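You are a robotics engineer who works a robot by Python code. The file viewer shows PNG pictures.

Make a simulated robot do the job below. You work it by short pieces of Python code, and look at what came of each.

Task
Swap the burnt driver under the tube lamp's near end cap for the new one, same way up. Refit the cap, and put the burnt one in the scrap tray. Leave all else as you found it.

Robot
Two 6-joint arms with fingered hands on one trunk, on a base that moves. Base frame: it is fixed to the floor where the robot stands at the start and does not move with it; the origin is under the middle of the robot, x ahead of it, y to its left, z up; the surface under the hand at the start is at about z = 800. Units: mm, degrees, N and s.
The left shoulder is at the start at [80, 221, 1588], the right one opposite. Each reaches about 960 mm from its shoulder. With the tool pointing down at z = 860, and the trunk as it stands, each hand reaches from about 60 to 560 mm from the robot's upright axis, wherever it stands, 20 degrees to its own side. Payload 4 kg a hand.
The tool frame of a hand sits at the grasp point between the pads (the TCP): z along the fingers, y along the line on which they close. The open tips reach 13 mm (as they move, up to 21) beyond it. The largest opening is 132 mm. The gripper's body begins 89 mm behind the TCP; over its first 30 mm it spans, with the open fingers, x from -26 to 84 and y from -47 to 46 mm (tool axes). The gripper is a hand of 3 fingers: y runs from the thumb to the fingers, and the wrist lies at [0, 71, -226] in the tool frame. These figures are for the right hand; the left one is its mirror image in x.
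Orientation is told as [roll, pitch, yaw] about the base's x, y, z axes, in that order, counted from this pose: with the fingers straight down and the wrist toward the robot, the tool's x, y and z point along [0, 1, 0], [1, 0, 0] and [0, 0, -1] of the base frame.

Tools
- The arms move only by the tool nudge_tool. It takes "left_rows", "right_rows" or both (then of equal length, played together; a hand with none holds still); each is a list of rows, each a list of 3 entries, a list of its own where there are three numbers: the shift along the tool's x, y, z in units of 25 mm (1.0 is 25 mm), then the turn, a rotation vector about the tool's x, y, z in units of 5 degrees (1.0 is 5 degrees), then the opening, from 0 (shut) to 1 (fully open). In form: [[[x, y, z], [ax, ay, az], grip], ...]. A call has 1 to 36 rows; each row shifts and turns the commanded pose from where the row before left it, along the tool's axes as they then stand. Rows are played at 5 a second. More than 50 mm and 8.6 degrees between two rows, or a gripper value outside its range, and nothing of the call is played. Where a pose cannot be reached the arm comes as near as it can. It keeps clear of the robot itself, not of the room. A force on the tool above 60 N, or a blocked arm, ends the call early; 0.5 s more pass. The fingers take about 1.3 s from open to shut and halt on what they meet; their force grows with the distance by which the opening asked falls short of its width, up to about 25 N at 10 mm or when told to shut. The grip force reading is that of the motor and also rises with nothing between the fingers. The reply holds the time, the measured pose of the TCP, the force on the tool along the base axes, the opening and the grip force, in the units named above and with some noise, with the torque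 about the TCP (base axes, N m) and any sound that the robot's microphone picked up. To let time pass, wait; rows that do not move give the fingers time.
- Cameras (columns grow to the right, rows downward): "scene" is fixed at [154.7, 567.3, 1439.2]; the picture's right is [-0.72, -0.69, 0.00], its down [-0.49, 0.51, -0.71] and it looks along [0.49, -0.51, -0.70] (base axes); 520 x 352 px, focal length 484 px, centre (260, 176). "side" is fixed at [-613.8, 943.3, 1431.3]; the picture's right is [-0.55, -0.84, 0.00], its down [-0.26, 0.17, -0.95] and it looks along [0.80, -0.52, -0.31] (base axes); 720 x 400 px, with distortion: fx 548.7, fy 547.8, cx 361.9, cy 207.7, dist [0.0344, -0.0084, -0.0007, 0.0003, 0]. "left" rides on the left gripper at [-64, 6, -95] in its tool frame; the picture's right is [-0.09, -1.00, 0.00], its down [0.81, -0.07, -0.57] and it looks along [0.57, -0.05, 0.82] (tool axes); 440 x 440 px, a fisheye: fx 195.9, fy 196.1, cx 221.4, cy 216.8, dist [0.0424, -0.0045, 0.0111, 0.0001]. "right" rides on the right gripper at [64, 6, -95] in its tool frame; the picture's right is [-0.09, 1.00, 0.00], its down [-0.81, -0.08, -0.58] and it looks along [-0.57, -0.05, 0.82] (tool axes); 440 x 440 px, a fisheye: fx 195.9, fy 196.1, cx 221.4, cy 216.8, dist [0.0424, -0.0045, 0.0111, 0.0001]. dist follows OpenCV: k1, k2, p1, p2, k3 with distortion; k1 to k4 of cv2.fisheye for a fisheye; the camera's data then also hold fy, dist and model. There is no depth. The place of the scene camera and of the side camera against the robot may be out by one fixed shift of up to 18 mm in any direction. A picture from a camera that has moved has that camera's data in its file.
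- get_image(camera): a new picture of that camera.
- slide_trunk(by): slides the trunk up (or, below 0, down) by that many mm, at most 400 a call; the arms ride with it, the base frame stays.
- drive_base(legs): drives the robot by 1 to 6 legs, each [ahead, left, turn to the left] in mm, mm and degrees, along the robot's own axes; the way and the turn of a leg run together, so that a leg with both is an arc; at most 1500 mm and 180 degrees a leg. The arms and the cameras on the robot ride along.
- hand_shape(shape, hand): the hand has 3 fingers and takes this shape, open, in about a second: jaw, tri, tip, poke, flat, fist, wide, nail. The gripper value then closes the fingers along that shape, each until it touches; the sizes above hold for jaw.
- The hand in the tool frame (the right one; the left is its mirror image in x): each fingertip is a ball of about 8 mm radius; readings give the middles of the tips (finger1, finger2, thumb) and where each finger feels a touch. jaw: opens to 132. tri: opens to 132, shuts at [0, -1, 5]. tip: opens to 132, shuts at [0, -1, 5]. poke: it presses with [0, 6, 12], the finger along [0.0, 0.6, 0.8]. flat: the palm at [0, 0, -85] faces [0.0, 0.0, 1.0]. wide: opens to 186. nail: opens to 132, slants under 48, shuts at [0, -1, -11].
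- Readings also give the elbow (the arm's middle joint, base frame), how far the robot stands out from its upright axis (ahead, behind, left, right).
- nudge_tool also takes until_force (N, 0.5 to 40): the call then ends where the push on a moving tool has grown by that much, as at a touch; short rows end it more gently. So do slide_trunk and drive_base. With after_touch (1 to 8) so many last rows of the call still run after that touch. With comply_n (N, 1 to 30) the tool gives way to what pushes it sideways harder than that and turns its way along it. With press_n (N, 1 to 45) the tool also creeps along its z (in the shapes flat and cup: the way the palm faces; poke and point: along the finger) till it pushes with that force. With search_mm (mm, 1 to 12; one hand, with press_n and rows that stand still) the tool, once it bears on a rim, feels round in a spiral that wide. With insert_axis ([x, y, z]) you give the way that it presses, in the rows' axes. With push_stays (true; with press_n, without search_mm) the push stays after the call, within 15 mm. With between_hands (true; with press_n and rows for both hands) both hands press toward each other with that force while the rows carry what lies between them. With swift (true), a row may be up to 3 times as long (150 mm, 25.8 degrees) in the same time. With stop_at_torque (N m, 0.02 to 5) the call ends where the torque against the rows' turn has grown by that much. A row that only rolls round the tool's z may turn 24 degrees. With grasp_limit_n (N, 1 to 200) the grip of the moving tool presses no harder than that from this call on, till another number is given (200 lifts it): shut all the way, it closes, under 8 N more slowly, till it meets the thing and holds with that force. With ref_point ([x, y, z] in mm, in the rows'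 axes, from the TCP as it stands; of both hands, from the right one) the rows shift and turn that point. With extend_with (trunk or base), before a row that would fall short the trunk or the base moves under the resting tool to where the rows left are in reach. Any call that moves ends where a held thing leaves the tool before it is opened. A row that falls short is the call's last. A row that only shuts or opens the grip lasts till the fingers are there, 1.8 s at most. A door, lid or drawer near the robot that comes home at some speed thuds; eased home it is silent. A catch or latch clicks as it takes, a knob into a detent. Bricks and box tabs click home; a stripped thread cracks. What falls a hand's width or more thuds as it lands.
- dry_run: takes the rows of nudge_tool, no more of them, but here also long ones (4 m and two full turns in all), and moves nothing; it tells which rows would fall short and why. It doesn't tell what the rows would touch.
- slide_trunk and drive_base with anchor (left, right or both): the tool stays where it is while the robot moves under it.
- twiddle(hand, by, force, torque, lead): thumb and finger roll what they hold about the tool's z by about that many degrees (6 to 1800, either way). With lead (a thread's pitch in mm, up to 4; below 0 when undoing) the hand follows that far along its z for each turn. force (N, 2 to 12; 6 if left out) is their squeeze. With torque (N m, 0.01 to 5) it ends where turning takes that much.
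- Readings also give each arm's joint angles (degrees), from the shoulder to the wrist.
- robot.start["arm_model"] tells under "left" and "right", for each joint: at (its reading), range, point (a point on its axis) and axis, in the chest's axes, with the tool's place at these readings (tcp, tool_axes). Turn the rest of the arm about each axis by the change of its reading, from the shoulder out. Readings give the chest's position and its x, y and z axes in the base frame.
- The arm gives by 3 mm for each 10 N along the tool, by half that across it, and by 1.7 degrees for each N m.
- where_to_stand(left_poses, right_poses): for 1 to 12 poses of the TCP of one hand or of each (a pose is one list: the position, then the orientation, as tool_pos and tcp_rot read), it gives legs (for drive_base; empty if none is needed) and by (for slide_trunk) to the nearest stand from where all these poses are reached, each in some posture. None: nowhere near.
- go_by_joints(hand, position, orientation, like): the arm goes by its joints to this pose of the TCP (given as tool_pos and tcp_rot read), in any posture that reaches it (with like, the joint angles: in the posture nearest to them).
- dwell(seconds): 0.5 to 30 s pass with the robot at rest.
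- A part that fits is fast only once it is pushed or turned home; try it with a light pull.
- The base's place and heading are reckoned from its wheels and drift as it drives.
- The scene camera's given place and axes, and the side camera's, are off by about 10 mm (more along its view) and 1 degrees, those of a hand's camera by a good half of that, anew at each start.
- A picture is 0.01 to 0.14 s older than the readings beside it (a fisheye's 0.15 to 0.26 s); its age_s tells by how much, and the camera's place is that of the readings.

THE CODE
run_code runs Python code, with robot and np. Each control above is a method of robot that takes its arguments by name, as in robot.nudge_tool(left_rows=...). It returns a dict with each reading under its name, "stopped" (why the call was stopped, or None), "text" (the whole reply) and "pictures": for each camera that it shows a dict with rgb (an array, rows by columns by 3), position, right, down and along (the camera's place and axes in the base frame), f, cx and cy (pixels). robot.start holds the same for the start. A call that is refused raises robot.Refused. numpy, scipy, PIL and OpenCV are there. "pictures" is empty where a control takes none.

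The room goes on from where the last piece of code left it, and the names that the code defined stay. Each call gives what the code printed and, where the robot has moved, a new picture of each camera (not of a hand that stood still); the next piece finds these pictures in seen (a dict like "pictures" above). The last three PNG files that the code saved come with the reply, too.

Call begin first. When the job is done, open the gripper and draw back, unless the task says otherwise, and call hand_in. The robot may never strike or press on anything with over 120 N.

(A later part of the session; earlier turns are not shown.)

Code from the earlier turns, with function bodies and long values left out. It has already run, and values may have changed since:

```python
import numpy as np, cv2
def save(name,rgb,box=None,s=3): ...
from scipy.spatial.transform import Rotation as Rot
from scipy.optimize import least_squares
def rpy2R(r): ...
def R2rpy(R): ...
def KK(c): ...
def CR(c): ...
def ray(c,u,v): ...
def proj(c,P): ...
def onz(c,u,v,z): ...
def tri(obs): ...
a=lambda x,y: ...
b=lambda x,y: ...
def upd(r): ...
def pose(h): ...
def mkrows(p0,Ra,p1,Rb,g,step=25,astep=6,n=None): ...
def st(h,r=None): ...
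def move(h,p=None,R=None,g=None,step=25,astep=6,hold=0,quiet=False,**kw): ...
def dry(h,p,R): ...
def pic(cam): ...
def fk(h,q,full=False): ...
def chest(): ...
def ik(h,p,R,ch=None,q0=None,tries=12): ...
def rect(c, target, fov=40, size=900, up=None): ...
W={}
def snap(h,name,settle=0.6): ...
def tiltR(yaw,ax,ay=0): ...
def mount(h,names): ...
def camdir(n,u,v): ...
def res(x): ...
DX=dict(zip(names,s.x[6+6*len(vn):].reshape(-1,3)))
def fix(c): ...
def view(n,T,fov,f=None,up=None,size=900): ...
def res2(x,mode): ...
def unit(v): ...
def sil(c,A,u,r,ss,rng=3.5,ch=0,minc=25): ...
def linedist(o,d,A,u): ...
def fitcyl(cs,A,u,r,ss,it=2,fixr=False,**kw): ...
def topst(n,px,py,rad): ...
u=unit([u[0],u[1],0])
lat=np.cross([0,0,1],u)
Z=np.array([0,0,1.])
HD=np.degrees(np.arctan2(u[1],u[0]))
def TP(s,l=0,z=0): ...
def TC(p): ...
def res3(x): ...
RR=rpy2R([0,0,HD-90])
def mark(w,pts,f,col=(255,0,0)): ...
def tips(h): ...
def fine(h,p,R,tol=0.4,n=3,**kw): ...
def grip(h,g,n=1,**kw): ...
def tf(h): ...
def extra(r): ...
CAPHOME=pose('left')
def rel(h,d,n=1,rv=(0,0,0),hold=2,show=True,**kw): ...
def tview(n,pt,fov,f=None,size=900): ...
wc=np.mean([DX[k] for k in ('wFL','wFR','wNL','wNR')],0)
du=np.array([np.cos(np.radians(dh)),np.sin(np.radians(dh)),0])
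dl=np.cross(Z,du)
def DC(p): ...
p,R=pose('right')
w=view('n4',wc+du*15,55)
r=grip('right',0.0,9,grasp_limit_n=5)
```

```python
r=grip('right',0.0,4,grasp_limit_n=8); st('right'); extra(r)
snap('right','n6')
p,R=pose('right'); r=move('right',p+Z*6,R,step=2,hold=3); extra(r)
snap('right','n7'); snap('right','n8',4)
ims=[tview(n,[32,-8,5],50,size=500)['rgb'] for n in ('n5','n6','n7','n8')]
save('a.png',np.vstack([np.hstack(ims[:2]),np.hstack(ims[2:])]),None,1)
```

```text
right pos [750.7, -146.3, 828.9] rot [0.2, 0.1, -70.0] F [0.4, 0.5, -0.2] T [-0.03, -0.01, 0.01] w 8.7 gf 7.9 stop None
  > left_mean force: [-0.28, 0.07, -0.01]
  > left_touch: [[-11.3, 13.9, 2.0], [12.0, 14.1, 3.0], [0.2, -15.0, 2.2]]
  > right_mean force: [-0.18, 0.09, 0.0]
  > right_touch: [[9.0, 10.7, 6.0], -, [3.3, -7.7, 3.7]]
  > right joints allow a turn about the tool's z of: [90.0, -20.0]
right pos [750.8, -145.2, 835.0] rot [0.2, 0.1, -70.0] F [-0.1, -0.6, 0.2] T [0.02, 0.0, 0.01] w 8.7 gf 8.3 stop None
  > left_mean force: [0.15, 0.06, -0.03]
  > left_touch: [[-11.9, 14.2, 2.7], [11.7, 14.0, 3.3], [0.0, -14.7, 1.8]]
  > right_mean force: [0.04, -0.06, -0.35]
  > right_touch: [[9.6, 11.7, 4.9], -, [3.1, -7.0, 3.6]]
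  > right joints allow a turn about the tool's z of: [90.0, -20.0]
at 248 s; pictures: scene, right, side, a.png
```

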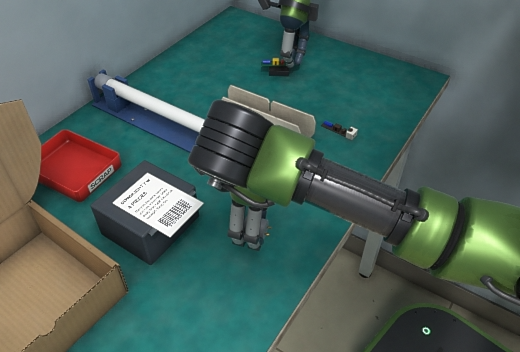

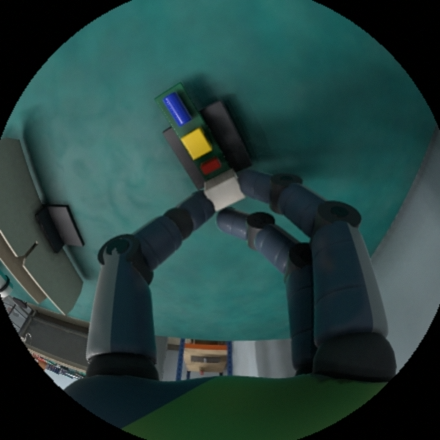

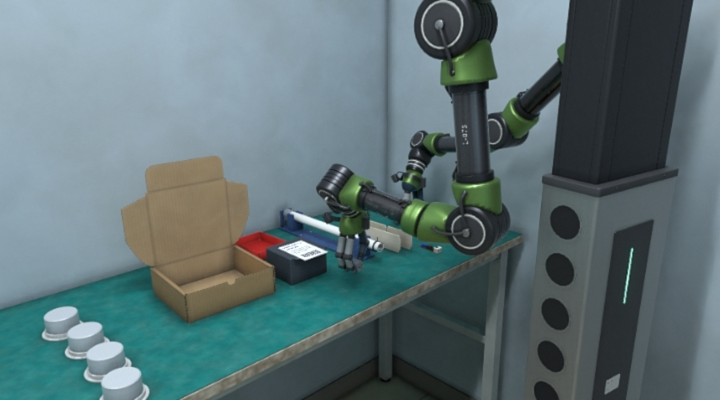

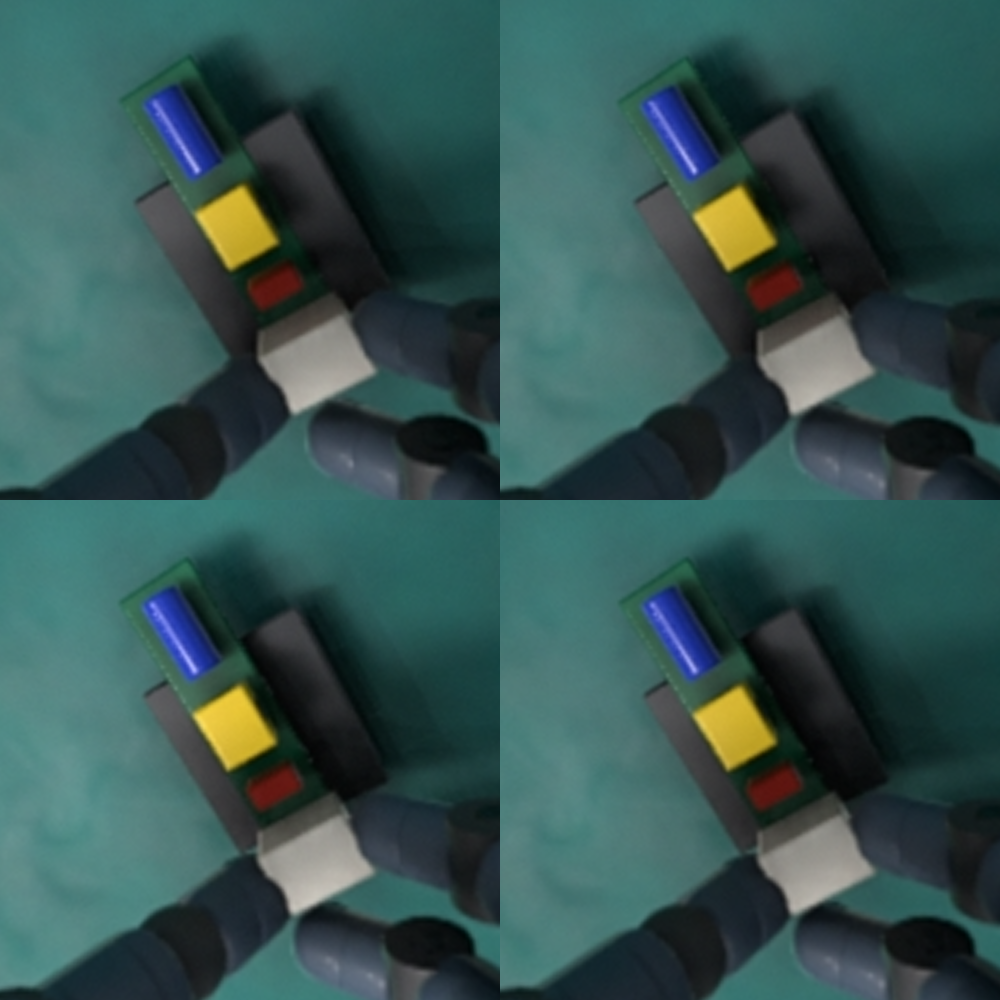

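```python
p,R=pose('right'); move('right',p+Z*45,R,step=8)
RI=rpy2R([0,0,HD-90-21.7])
move('right',[620,-120,885],RI,step=15,astep=4)
move('right',[500,-40,890],RI,step=15)
move('right',TP(-72,3,40),RI,step=15)
move('right',TP(-72,3,11),RI,step=8,hold=2)
snap('right','i1'); snap('left','j1')
tview('i1',[42,-12,5],56,'a.png'); view('j1',TP(-15,0,0),35,'b.png',up=Z)
tf('right')
```

```text
right pos [750.7, -144.6, 880.1] rot [0.2, 0.1, -70.0] F [-0.4, -0.3, 0.2] T [-0.02, -0.02, -0.01] w 8.7 gf 8.4 stop None
right pos [619.9, -122.3, 884.7] rot [0.2, -0.2, -100.8] F [0.2, -0.4, 0.0] T [0.01, 0.03, 0.0] w 8.7 gf 7.8 stop None
right pos [500.4, -39.8, 889.9] rot [-0.1, 0.0, -100.9] F [1.1, 0.6, 0.2] T [0.01, 0.04, -0.03] w 8.7 gf 7.4 stop None
right pos [458.9, 112.7, 889.1] rot [0.1, 0.1, -101.5] F [-0.1, -0.2, -0.1] T [-0.04, -0.02, 0.01] w 8.7 gf 8.3 stop None
right pos [457.8, 112.8, 859.9] rot [-0.1, 0.0, -101.0] F [0.0, 0.6, 0.2] T [-0.01, 0.0, -0.02] w 8.7 gf 8.2 stop None
right tube pos [-72.15   2.61  11.14] rot [-0.1, 0.1, -101.0] F(s,l,z) [ 0.33  0.14 -0.2 ] T [ 0.03 -0.01  0.  ] w 8.7 gf 8.0 stop None
at 260 s; pictures: scene, right, side, a.png, b.png
```

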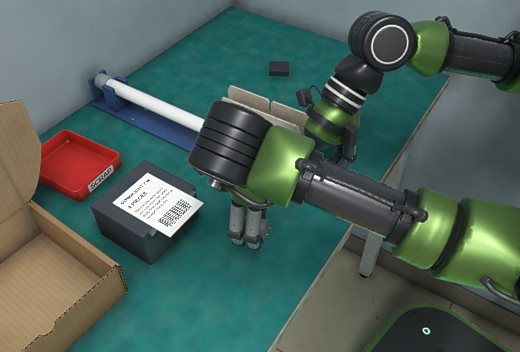

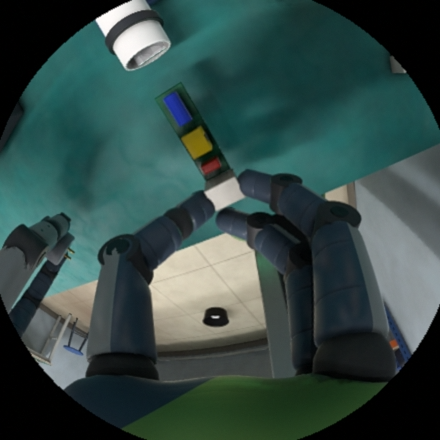

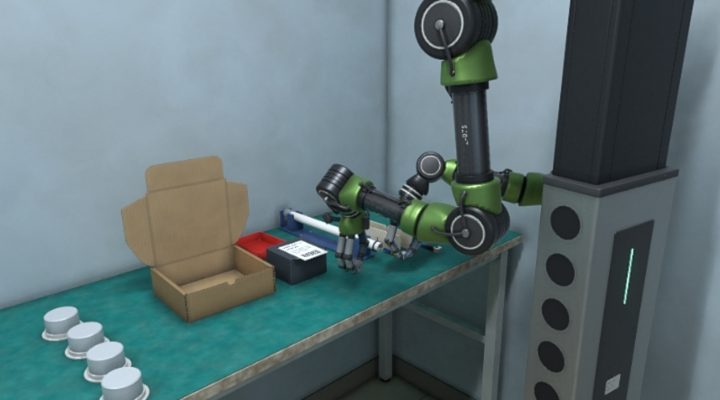

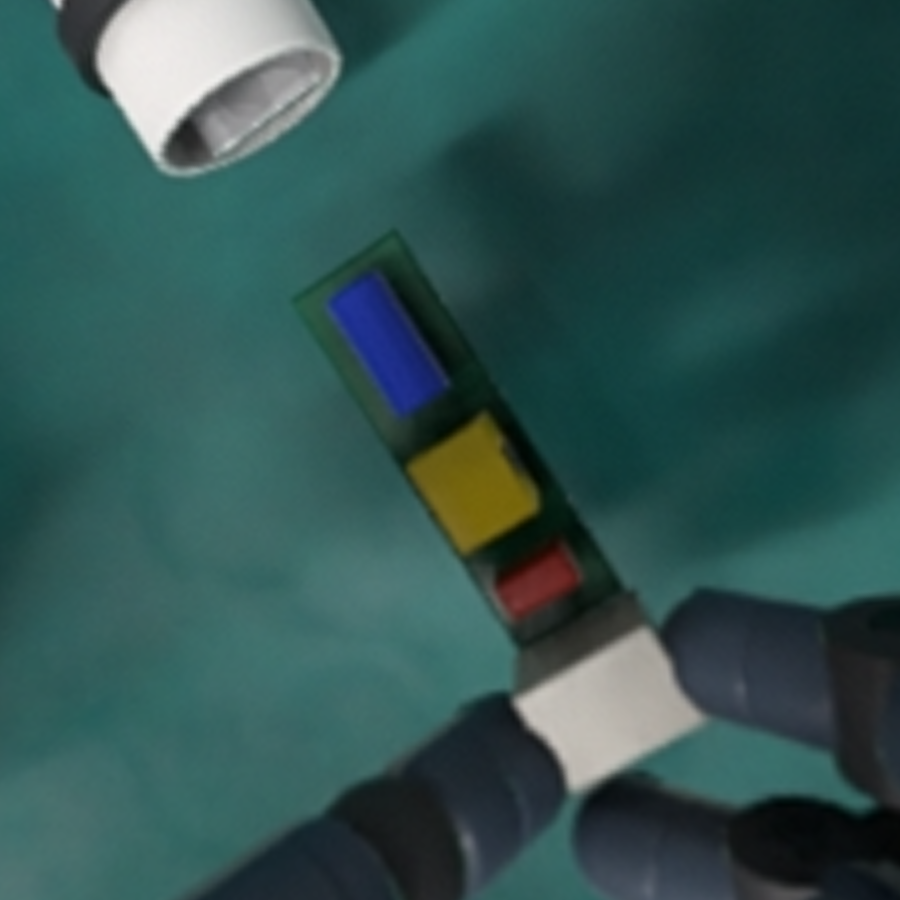

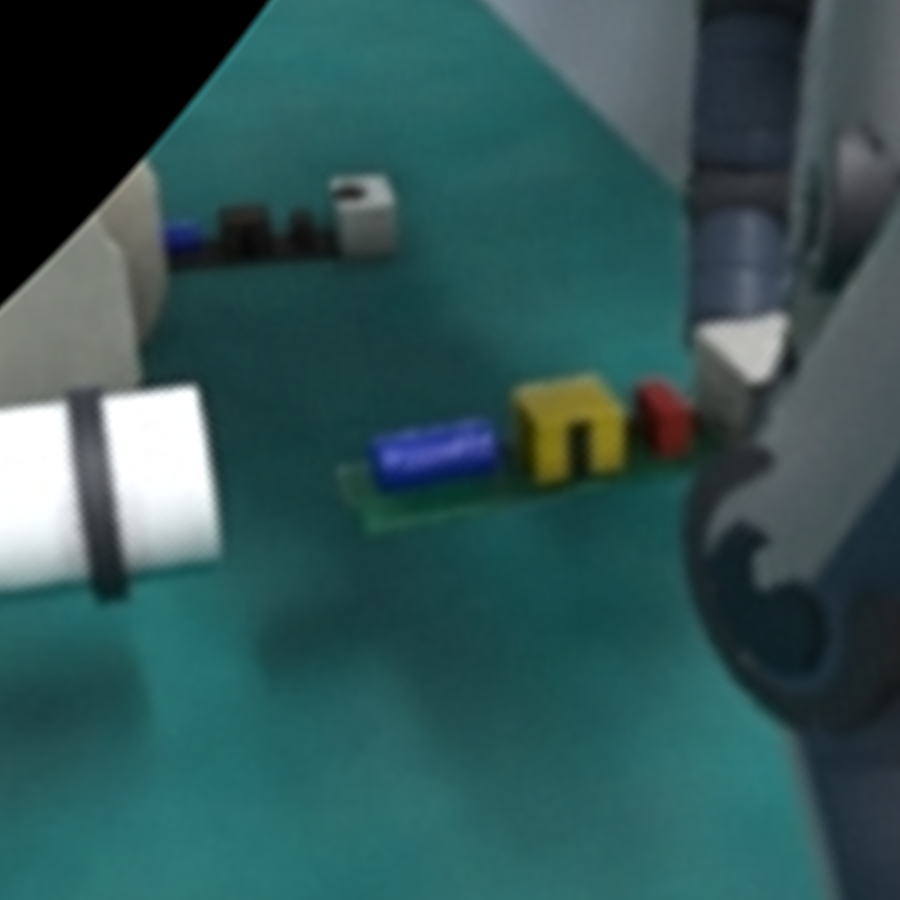

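```python
DM={k:np.array([(v-wc)@du,(v-wc)@dl,v[2]-wc[2]]) for k,v in DX.items()}
for k in ('wFL','wNR','yFL','yNR','pFL','pFR'): print(k,DM[k])
def anchor(w,e1,e2,Pm):
    o,d1=ray(w,*e1); _,d2=ray(w,*e2); d=unit(d1+d2); v=Pm-o; sh=v-d*(v@d)
    w=dict(w); w['position']=o+sh; print(' shift',sh,'dia',np.linalg.norm(v)*np.linalg.norm(d1-d2)); return w
Bt=np.array([u,lat,Z]).T
def fitdrv(obs):
    def f(x):
        R=Bt@Rot.from_euler('xyz',x[3:],degrees=True).as_matrix(); t=TP(*x[:3])
        return np.concatenate([(proj(w,t+R@DM[k])[0]-uv)/w['f']*150 for w,o in obs for k,uv in o.items()]+[[x[3]*0.15]])
    s=least_squares(f,[-60,0,10,0,0,0]); x=s.x; R=Rot.from_euler('xyz',x[3:],degrees=True).as_matrix()
    print('block top centre',x[:3],'roll,pitch,yaw',x[3:],'rms',np.sqrt(np.mean(s.fun**2)))
    print('tip (top of board)',x[:3]+R@np.array([64.2,0,-13.1]),' root',x[:3]+R@np.array([7.2,0,-13.1])); return x
wr=anchor(W['i1'],(161,160),(341,58),TP(19.3)); wl=anchor(W['j1'],(197,384),(222,557),TP(19.3))
o_r=dict(pFL=(291,301),pFR=(396,230),yFL=(407,462),yNL=(463,555),wFL=(514,696),wFR=(647,626),wNL=(571,796),wNR=(707,719))
o_l=dict(pFL=(368,532),pFR=(337,467),yFL=(535,422),yFR=(513,384),yNR=(597,374),yNL=(625,410),wFR=(699,327),wFL=(752,384),wNR=(786,315))
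x=fitdrv([(wr,o_r),(wl,o_l)])
x_=fitdrv([(wr,o_r)])
```

```text
wFL [ 7.06  9.6  -0.07]
wNR [-7.06 -9.65  0.11]
yFL [37.98  5.55 -2.8 ]
yNR [24.86 -5.83 -2.78]
pFL [ 64.2    8.08 -13.06]
pFR [ 64.1   -8.21 -13.2 ]
 shift [-0.73  1.59  0.21] dia 25.41968654515699
 shift [-0.78  0.96 -1.59] dia 24.690348163335337
block top centre [-65.86  -0.22   8.74] roll,pitch,yaw [3.07 1.83 1.23] rms 0.6857295017535302
tip (top of board) [-2.14  1.85 -6.39]  root [-59.1    0.62  -4.56]
block top centre [-65.79  -0.61  10.25] roll,pitch,yaw [4.22 1.38 0.93] rms 0.44736278411876856
tip (top of board) [-1.95  1.39 -4.35]  root [-58.92   0.46  -2.98]
at 260 s; pictures: none, as the robot has not moved
```

```python
rel('right',[16,0,1.3],n=5,rv=(-2,-1.7,-1.2),hold=3)
snap('right','i2'); snap('left','j2')
tview('i2',[42,-12,5],56,'a.png'); view('j2',TP(-5,0,0),30,'b.png',up=Z)
```

```text
right tube pos [-55.73   3.9   13.34] rot [2.2, -1.2, -102.2] F(s,l,z) [-0.12 -0.08 -1.6 ] T [ 0.01 -0.03  0.  ] w 8.7 gf 7.9 stop None
at 263 s; pictures: scene, right, side, a.png, b.png
```

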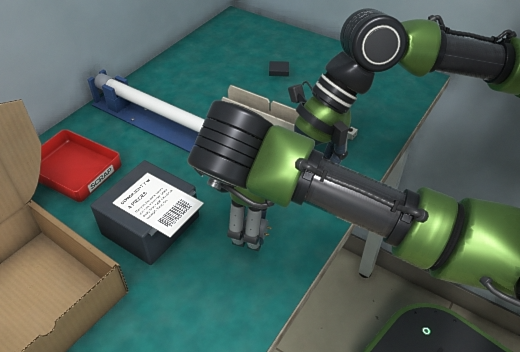

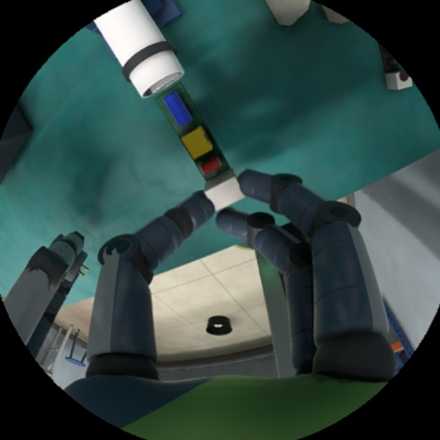

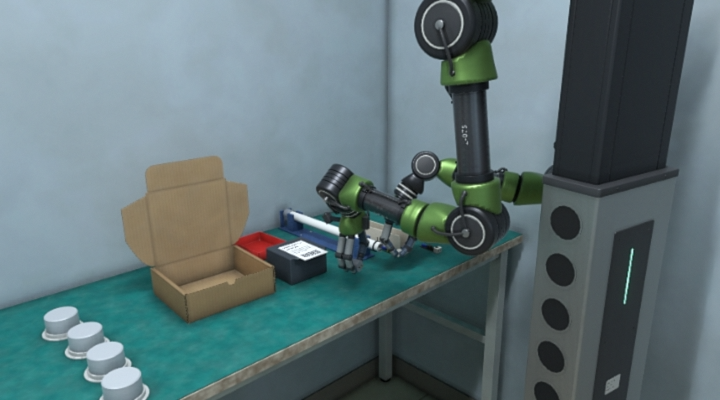

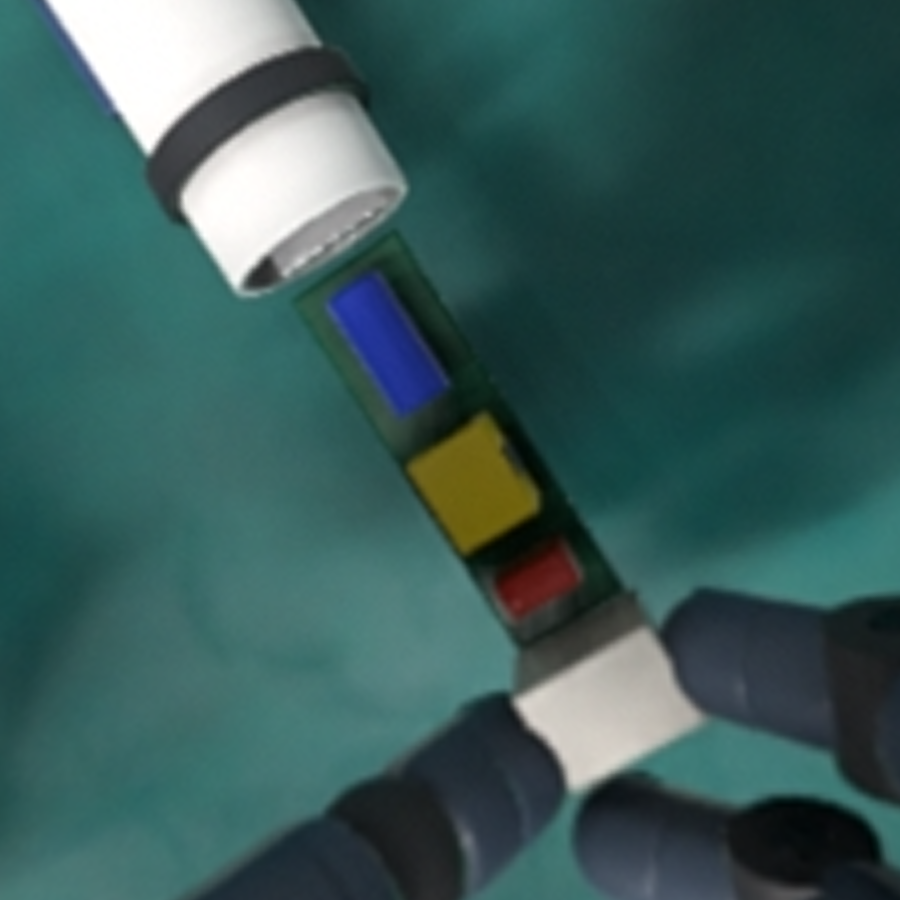

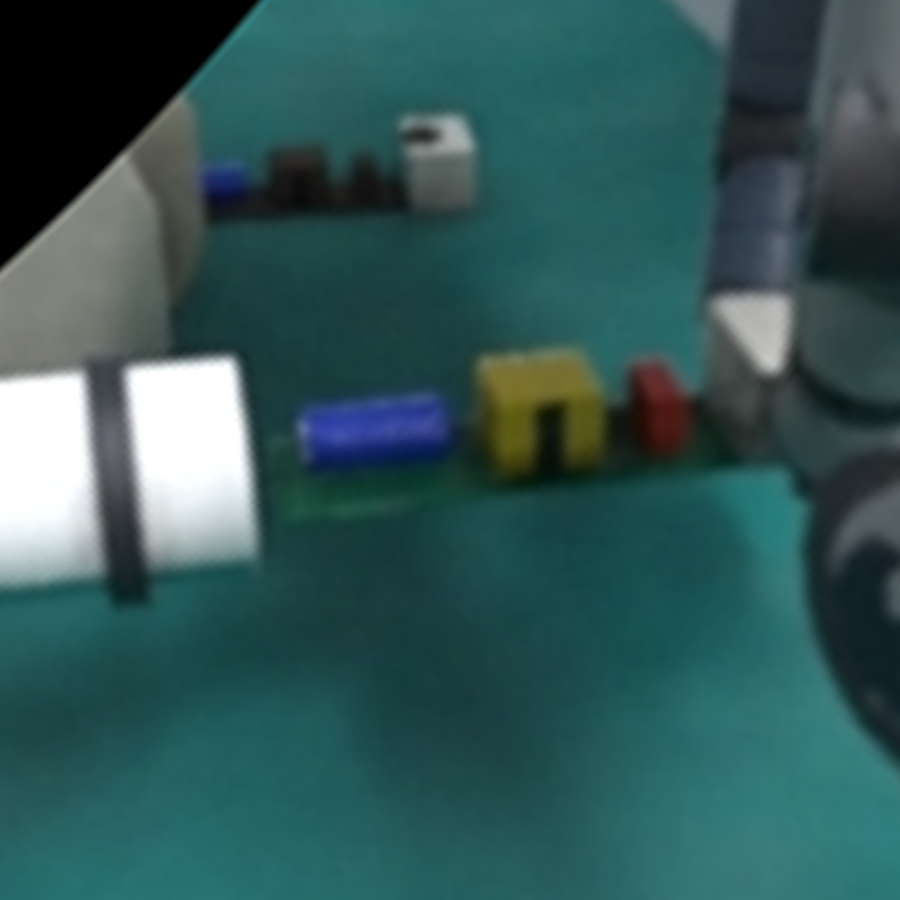

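```python
wr=anchor(W['i2'],(237,290),(406,185),TP(19.3)); wl=anchor(W['j2'],(237,355),(259,563),TP(19.3))
o_l=dict(pFL=(288,519),pFR=(265,438),yFL=(496,403),yFR=(476,356),yNR=(580,348),yNL=(602,393),wFR=(709,298),wFL=(761,372))
x=fitdrv([(wr,o_r),(wl,o_l)])
```

```text
shift [-0.5   0.37 -0.01] dia 25.905354531945914
 shift [-0.64  0.8  -1.32] dia 25.29934915863852
block top centre [-49.26  -0.48  11.54] roll,pitch,yaw [0.78 0.96 0.26] rms 0.7251262621456435
tip (top of board) [14.71 -0.01 -2.63]  root [-42.28  -0.27  -1.68]
at 263 s; pictures: none, as the robot has not moved
```

```python
for d in ([12,0,0],[15,0,-0.5],[15,0,-0.7]):
    r=rel('right',d,n=5,until_force=2.5)
    if r['stopped']: break
snap('right','i3'); snap('left','j3')
tview('i3',[42,-12,5],56,'a.png'); view('j3',TP(10,0,0),30,'b.png',up=Z)
```

```text
right tube pos [-43.57   5.79  13.14] rot [2.2, -1.2, -102.2] F(s,l,z) [-1.12  0.52 -0.1 ] T [ 0.01 -0.02  0.03] w 8.7 gf 7.8 stop None
right tube pos [-27.97   5.41  12.54] rot [2.1, -1.1, -102.0] F(s,l,z) [ 0.23  0.16 -0.5 ] T [0.   0.01 0.  ] w 8.7 gf 7.5 stop None
right tube pos [-13.66   3.64  11.44] rot [2.2, -1.1, -102.1] F(s,l,z) [ 0.22  0.06 -0.1 ] T [ 0.01 -0.   -0.02] w 8.7 gf 7.8 stop None
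at 269 s; pictures: scene, right, side, a.png, b.png
```

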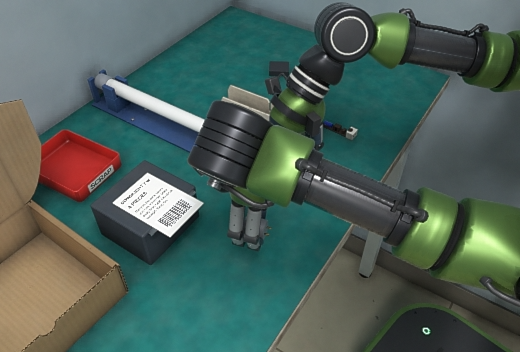

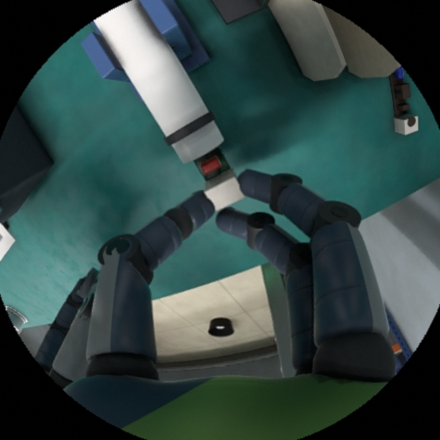

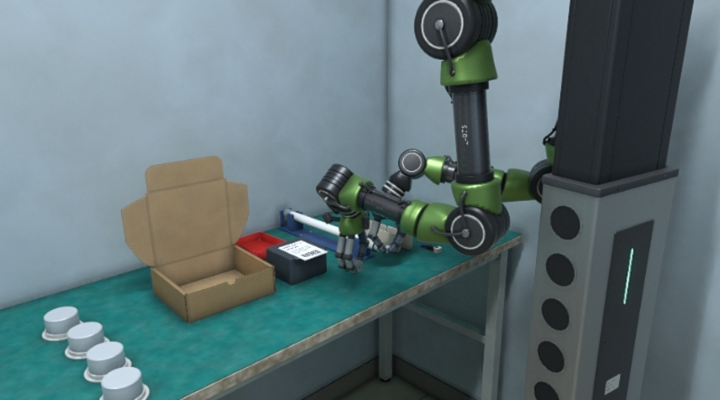

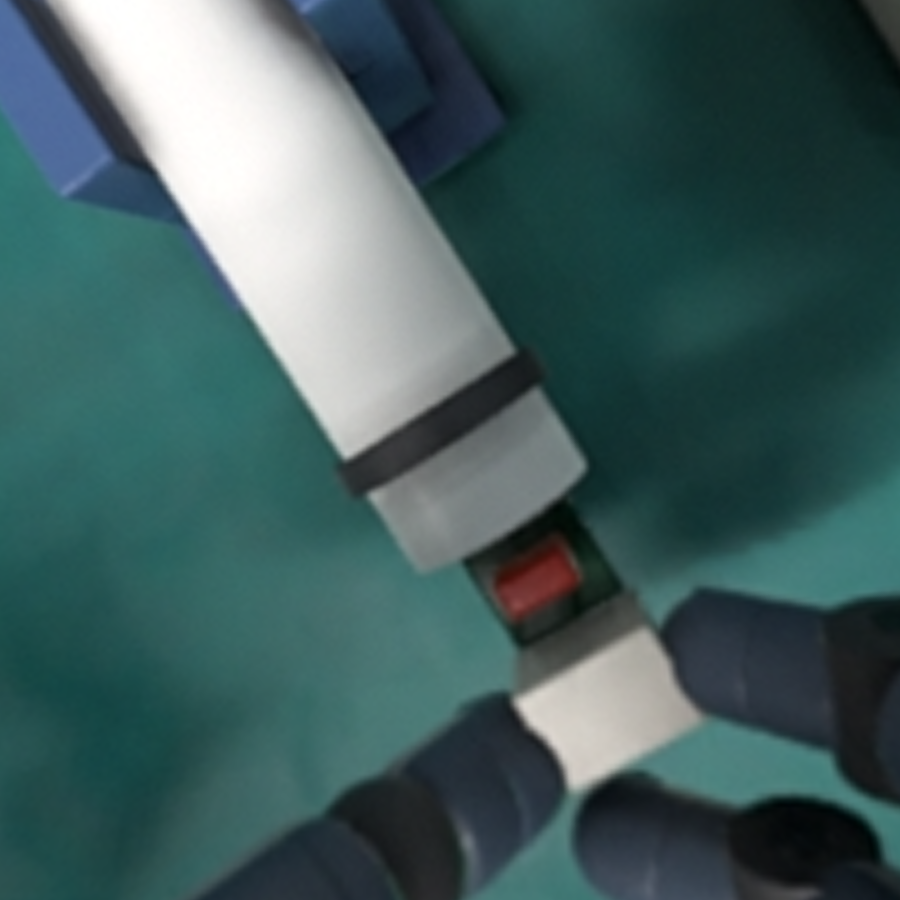

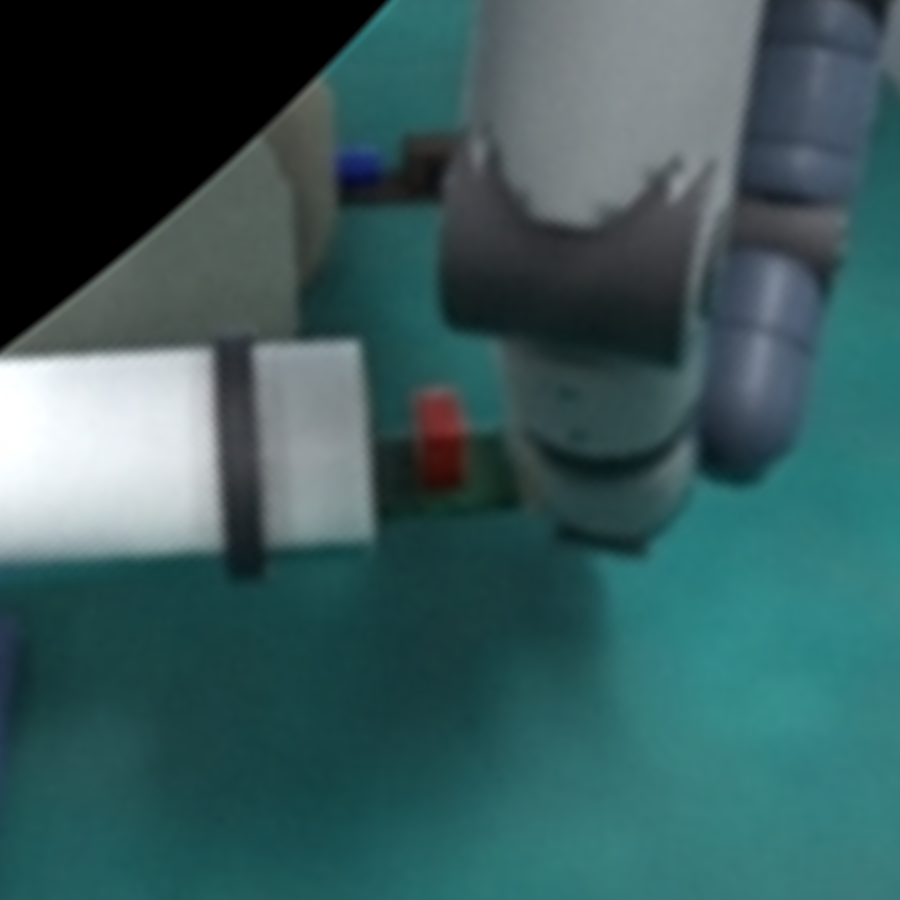

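```python
wr=anchor(W['i3'],(420,573),(588,466),TP(19.3))
# in-hand pose is unchanged: carry the earlier fit along with the camera
c2,c3=W['i2'],W['i3']; w2=anchor(c2,(237,290),(406,185),TP(19.3))
Pc=CR(w2).T@(TP(*x[:3])-w2['position']); P3=TC(wr['position']+CR(wr)@Pc); print('block top centre now',P3)
dz=7.8-P3[2]
r=rel('right',[12,-P3[1],dz],n=6,until_force=2.5)
if not r['stopped']: r=rel('right',[10,0,0],n=10,until_force=2.5)
extra(r)
snap('right','i4'); snap('left','j4')
tview('i4',[15,-3,5],40,'a.png'); view('j4',TP(10,0,0),30,'b.png',up=Z)
```

```text
shift [ 1.16  1.4  -0.02] dia 26.174188874219606
 shift [-0.5   0.37 -0.01] dia 25.905354531945914
block top centre now [-5.16 -0.06  9.83]
right tube pos [-2.03  3.8  10.54] rot [2.2, -1.1, -102.1] F(s,l,z) [ 0.66  0.28 -0.2 ] T [ 0.    0.01 -0.01] w 8.7 gf 8.3 stop None
right tube pos [6.6  5.84 9.44] rot [2.2, -1.1, -102.1] F(s,l,z) [-1.71  0.63 -0.2 ] T [ 0.02  0.03 -0.04] w 8.6 gf 7.3 stop stopped in row 12 (right hand): the force on the tool changed by as much as was asked; the commanded pose now lies on the row's line, as far along as the tool got
  > left_mean force: [-0.2, -0.36, 0.18]
  > left_touch: [[-11.7, 14.5, 2.6], [11.8, 14.9, 3.2], [0.4, -14.5, 1.2]]
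  > right_mean force: [-1.82, -0.83, 0.46]
  > right_touch: [[9.4, 10.3, 3.9], -, [2.7, -7.2, 4.5]]
  > right joints allow a turn about the tool's z of: [20.0, -80.0]
  > stopped in row 12 (right hand): the force on the tool changed by as much as was asked; the commanded pose now lies on the row's line, as far along as the tool got
at 275 s; pictures: scene, right, side, a.png, b.png
```

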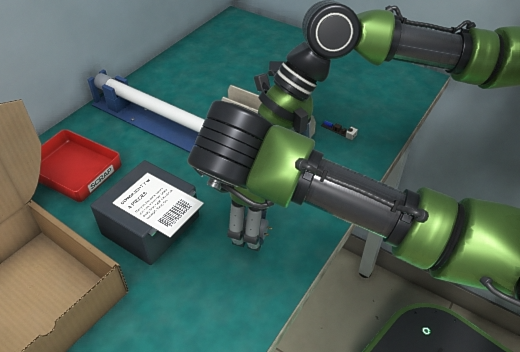

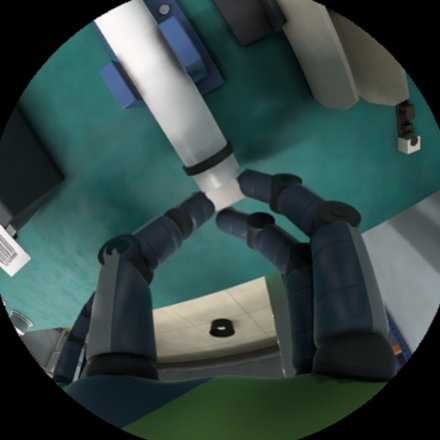

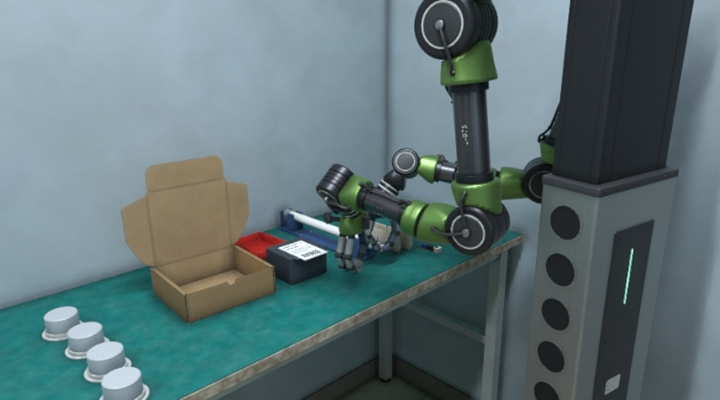

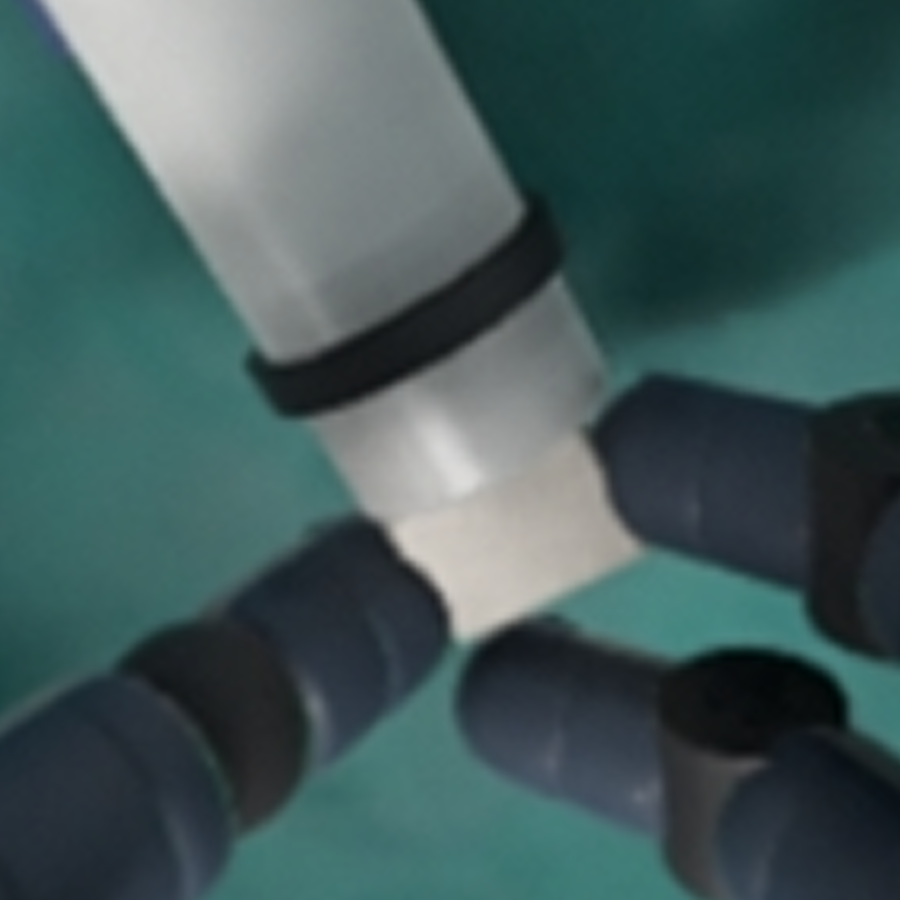

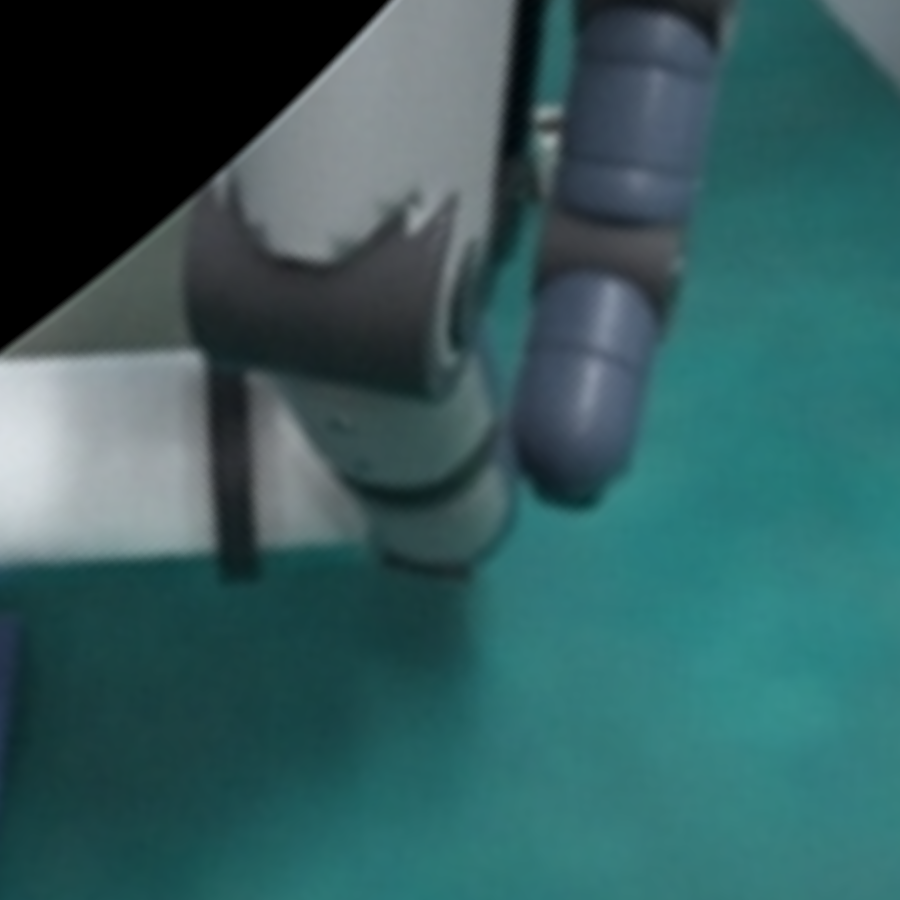

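```python
for g in (0.1,0.16,0.22,0.3): r=grip('right',g,2)
tf('right'); extra(r)
rel('right',[-3,0,30],n=5)
move('right',TP(-40,0,40),RR); snap('right','i5'); view('i5',TP(15),30,'a.png')
snap('left','j5'); view('j5',TP(10,0,10),35,up=Z)
save('b.png',np.vstack([W['kf']['rgb'][400:680,150:650],W['j5']['rgb'][400:680,150:650]]),None,1.8)
```

```text
right tube pos [6.99 5.77 8.94] rot [2.2, -1.1, -102.1] F(s,l,z) [ 0.06  0.29 -0.6 ] T [0.02 0.04 0.  ] w 39.1 gf 0.1 stop None
  > left_mean force: [0.0, -0.02, -0.26]
  > left_touch: [[-12.2, 13.7, 2.8], [11.7, 14.3, 3.7], [0.1, -15.2, 1.2]]
  > right_mean force: [-0.19, -0.01, -0.17]
  > right joints allow a turn about the tool's z of: [20.0, -80.0]
right tube pos [ 4.7   5.48 39.04] rot [2.2, -1.1, -102.1] F(s,l,z) [-0.58  0.72 -0.4 ] T [ 0.   -0.03  0.01] w 39.1 gf 0.1 stop None
right pos [489.5, 116.5, 889.1] rot [0.1, 0.1, -79.1] F [-0.4, 0.7, 0.1] T [0.03, 0.01, 0.0] w 39.1 gf 0.1 stop None
at 283 s; pictures: scene, right, side, a.png, b.png
```

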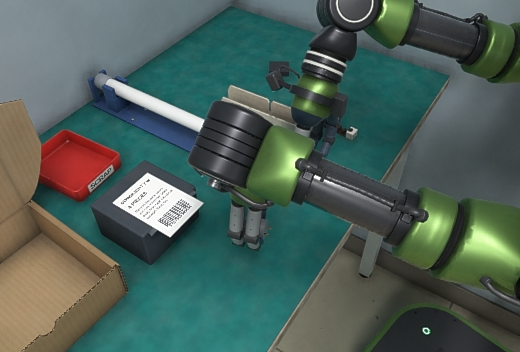

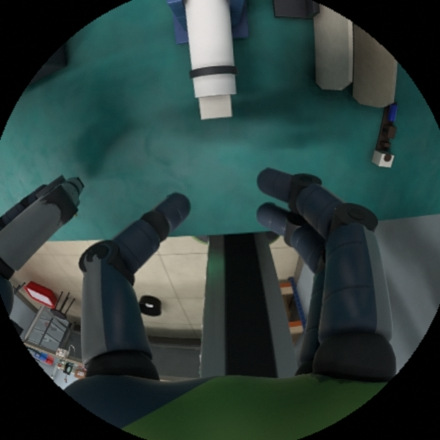

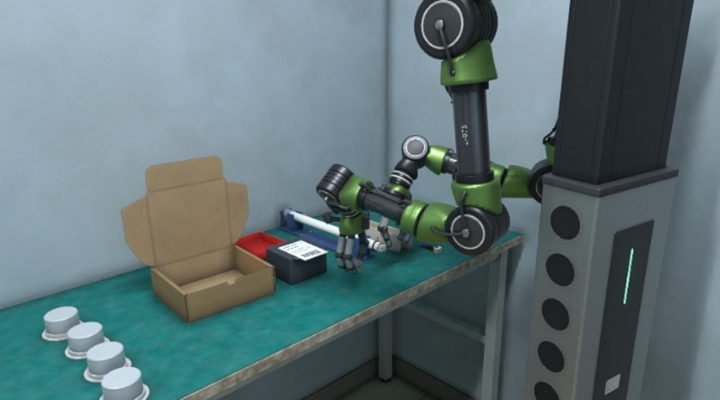

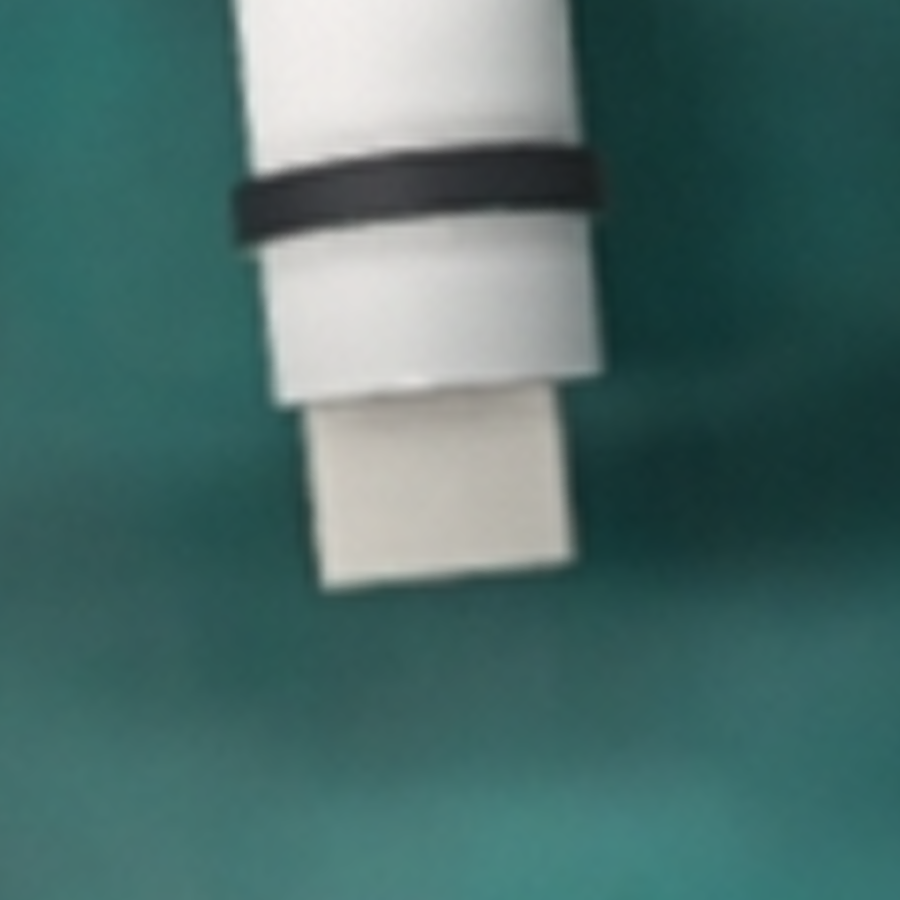

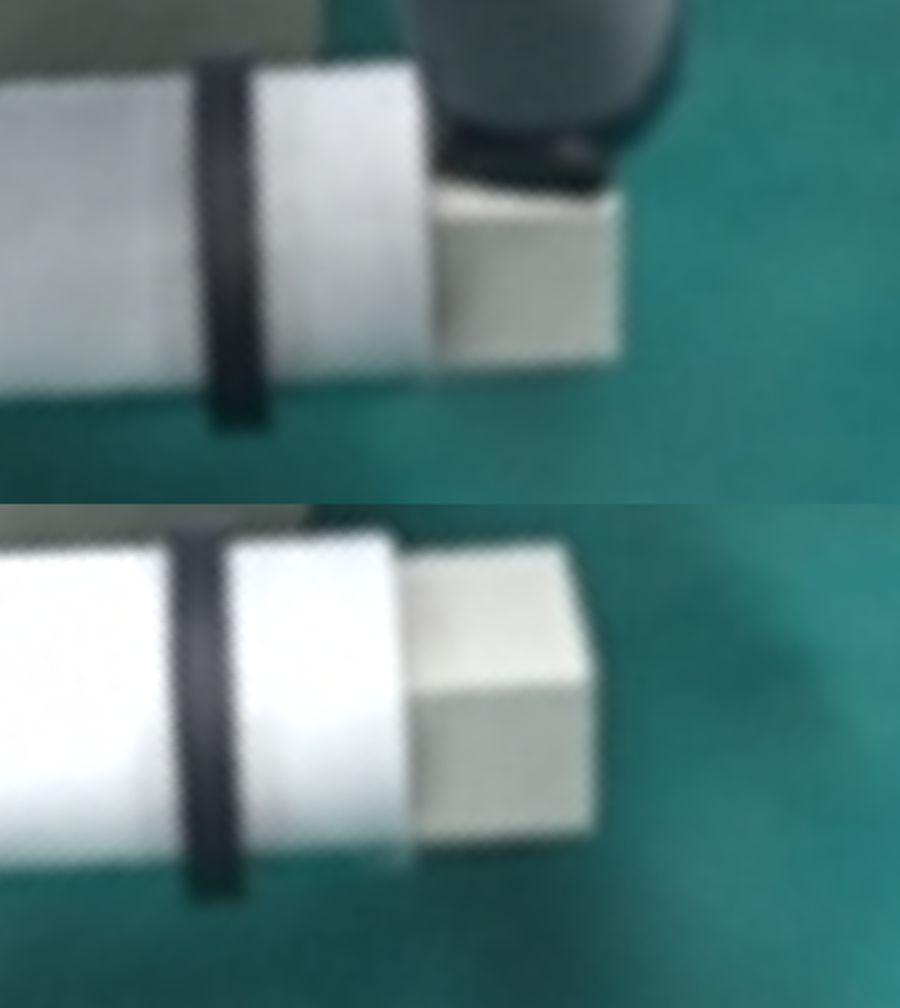

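```python
move('right',TP(-45,-60,45),[0,0,-90])
move('right',TP(-40,-140,12),[0,0,-96])
RC=CAPHOME[1]
move('left',TP(-45,70,15),[0,0,103],step=15)
move('left',TP(-50,1.5,3),RC,step=12)
move('left',TP(-22,1.4,2.8),RC,step=6,hold=3,until_force=3); tf('left')
snap('left','p1'); snap('right','q1')
a_=tview('kc3',[-22,0,0],45,size=550)['rgb']; b_=tview('p1',[-22,0,0],45,size=550)['rgb']
save('a.png',np.hstack([a_,b_]),None,1)
view('q1',TP(5,0,0),30,'b.png',up=Z)
```

```text
right pos [495.7, 54.9, 893.5] rot [0.1, 0.2, -90.1] F [1.0, 0.1, 0.5] T [0.02, 0.01, -0.01] w 39.1 gf 0.0 stop None
right pos [516.5, -22.2, 861.5] rot [-0.2, -0.5, -96.0] F [0.7, -0.3, -0.5] T [-0.01, 0.0, 0.0] w 39.1 gf 0.0 stop None
left pos [473.3, 184.6, 863.4] rot [-0.3, 0.1, 103.0] F [0.4, 0.3, 0.1] T [0.03, 0.01, 0.02] w 26.5 gf 20.3 stop None
left pos [479.6, 115.1, 849.5] rot [0.5, 0.4, 100.6] F [0.8, -0.3, -0.3] T [0.0, 0.01, -0.03] w 26.5 gf 19.6 stop None
left pos [506.5, 121.6, 851.9] rot [0.1, -0.1, 100.6] F [0.4, -0.4, -0.4] T [0.04, 0.01, 0.01] w 26.5 gf 20.2 stop None
left tube pos [-22.96   2.33   3.24] rot [0.1, -0.1, 100.6] F(s,l,z) [ 0.32 -0.47 -0.4 ] T [0.04 0.   0.01] w 26.5 gf 20.2 stop None
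at 292 s; pictures: scene, right, left, side, a.png, b.png
```

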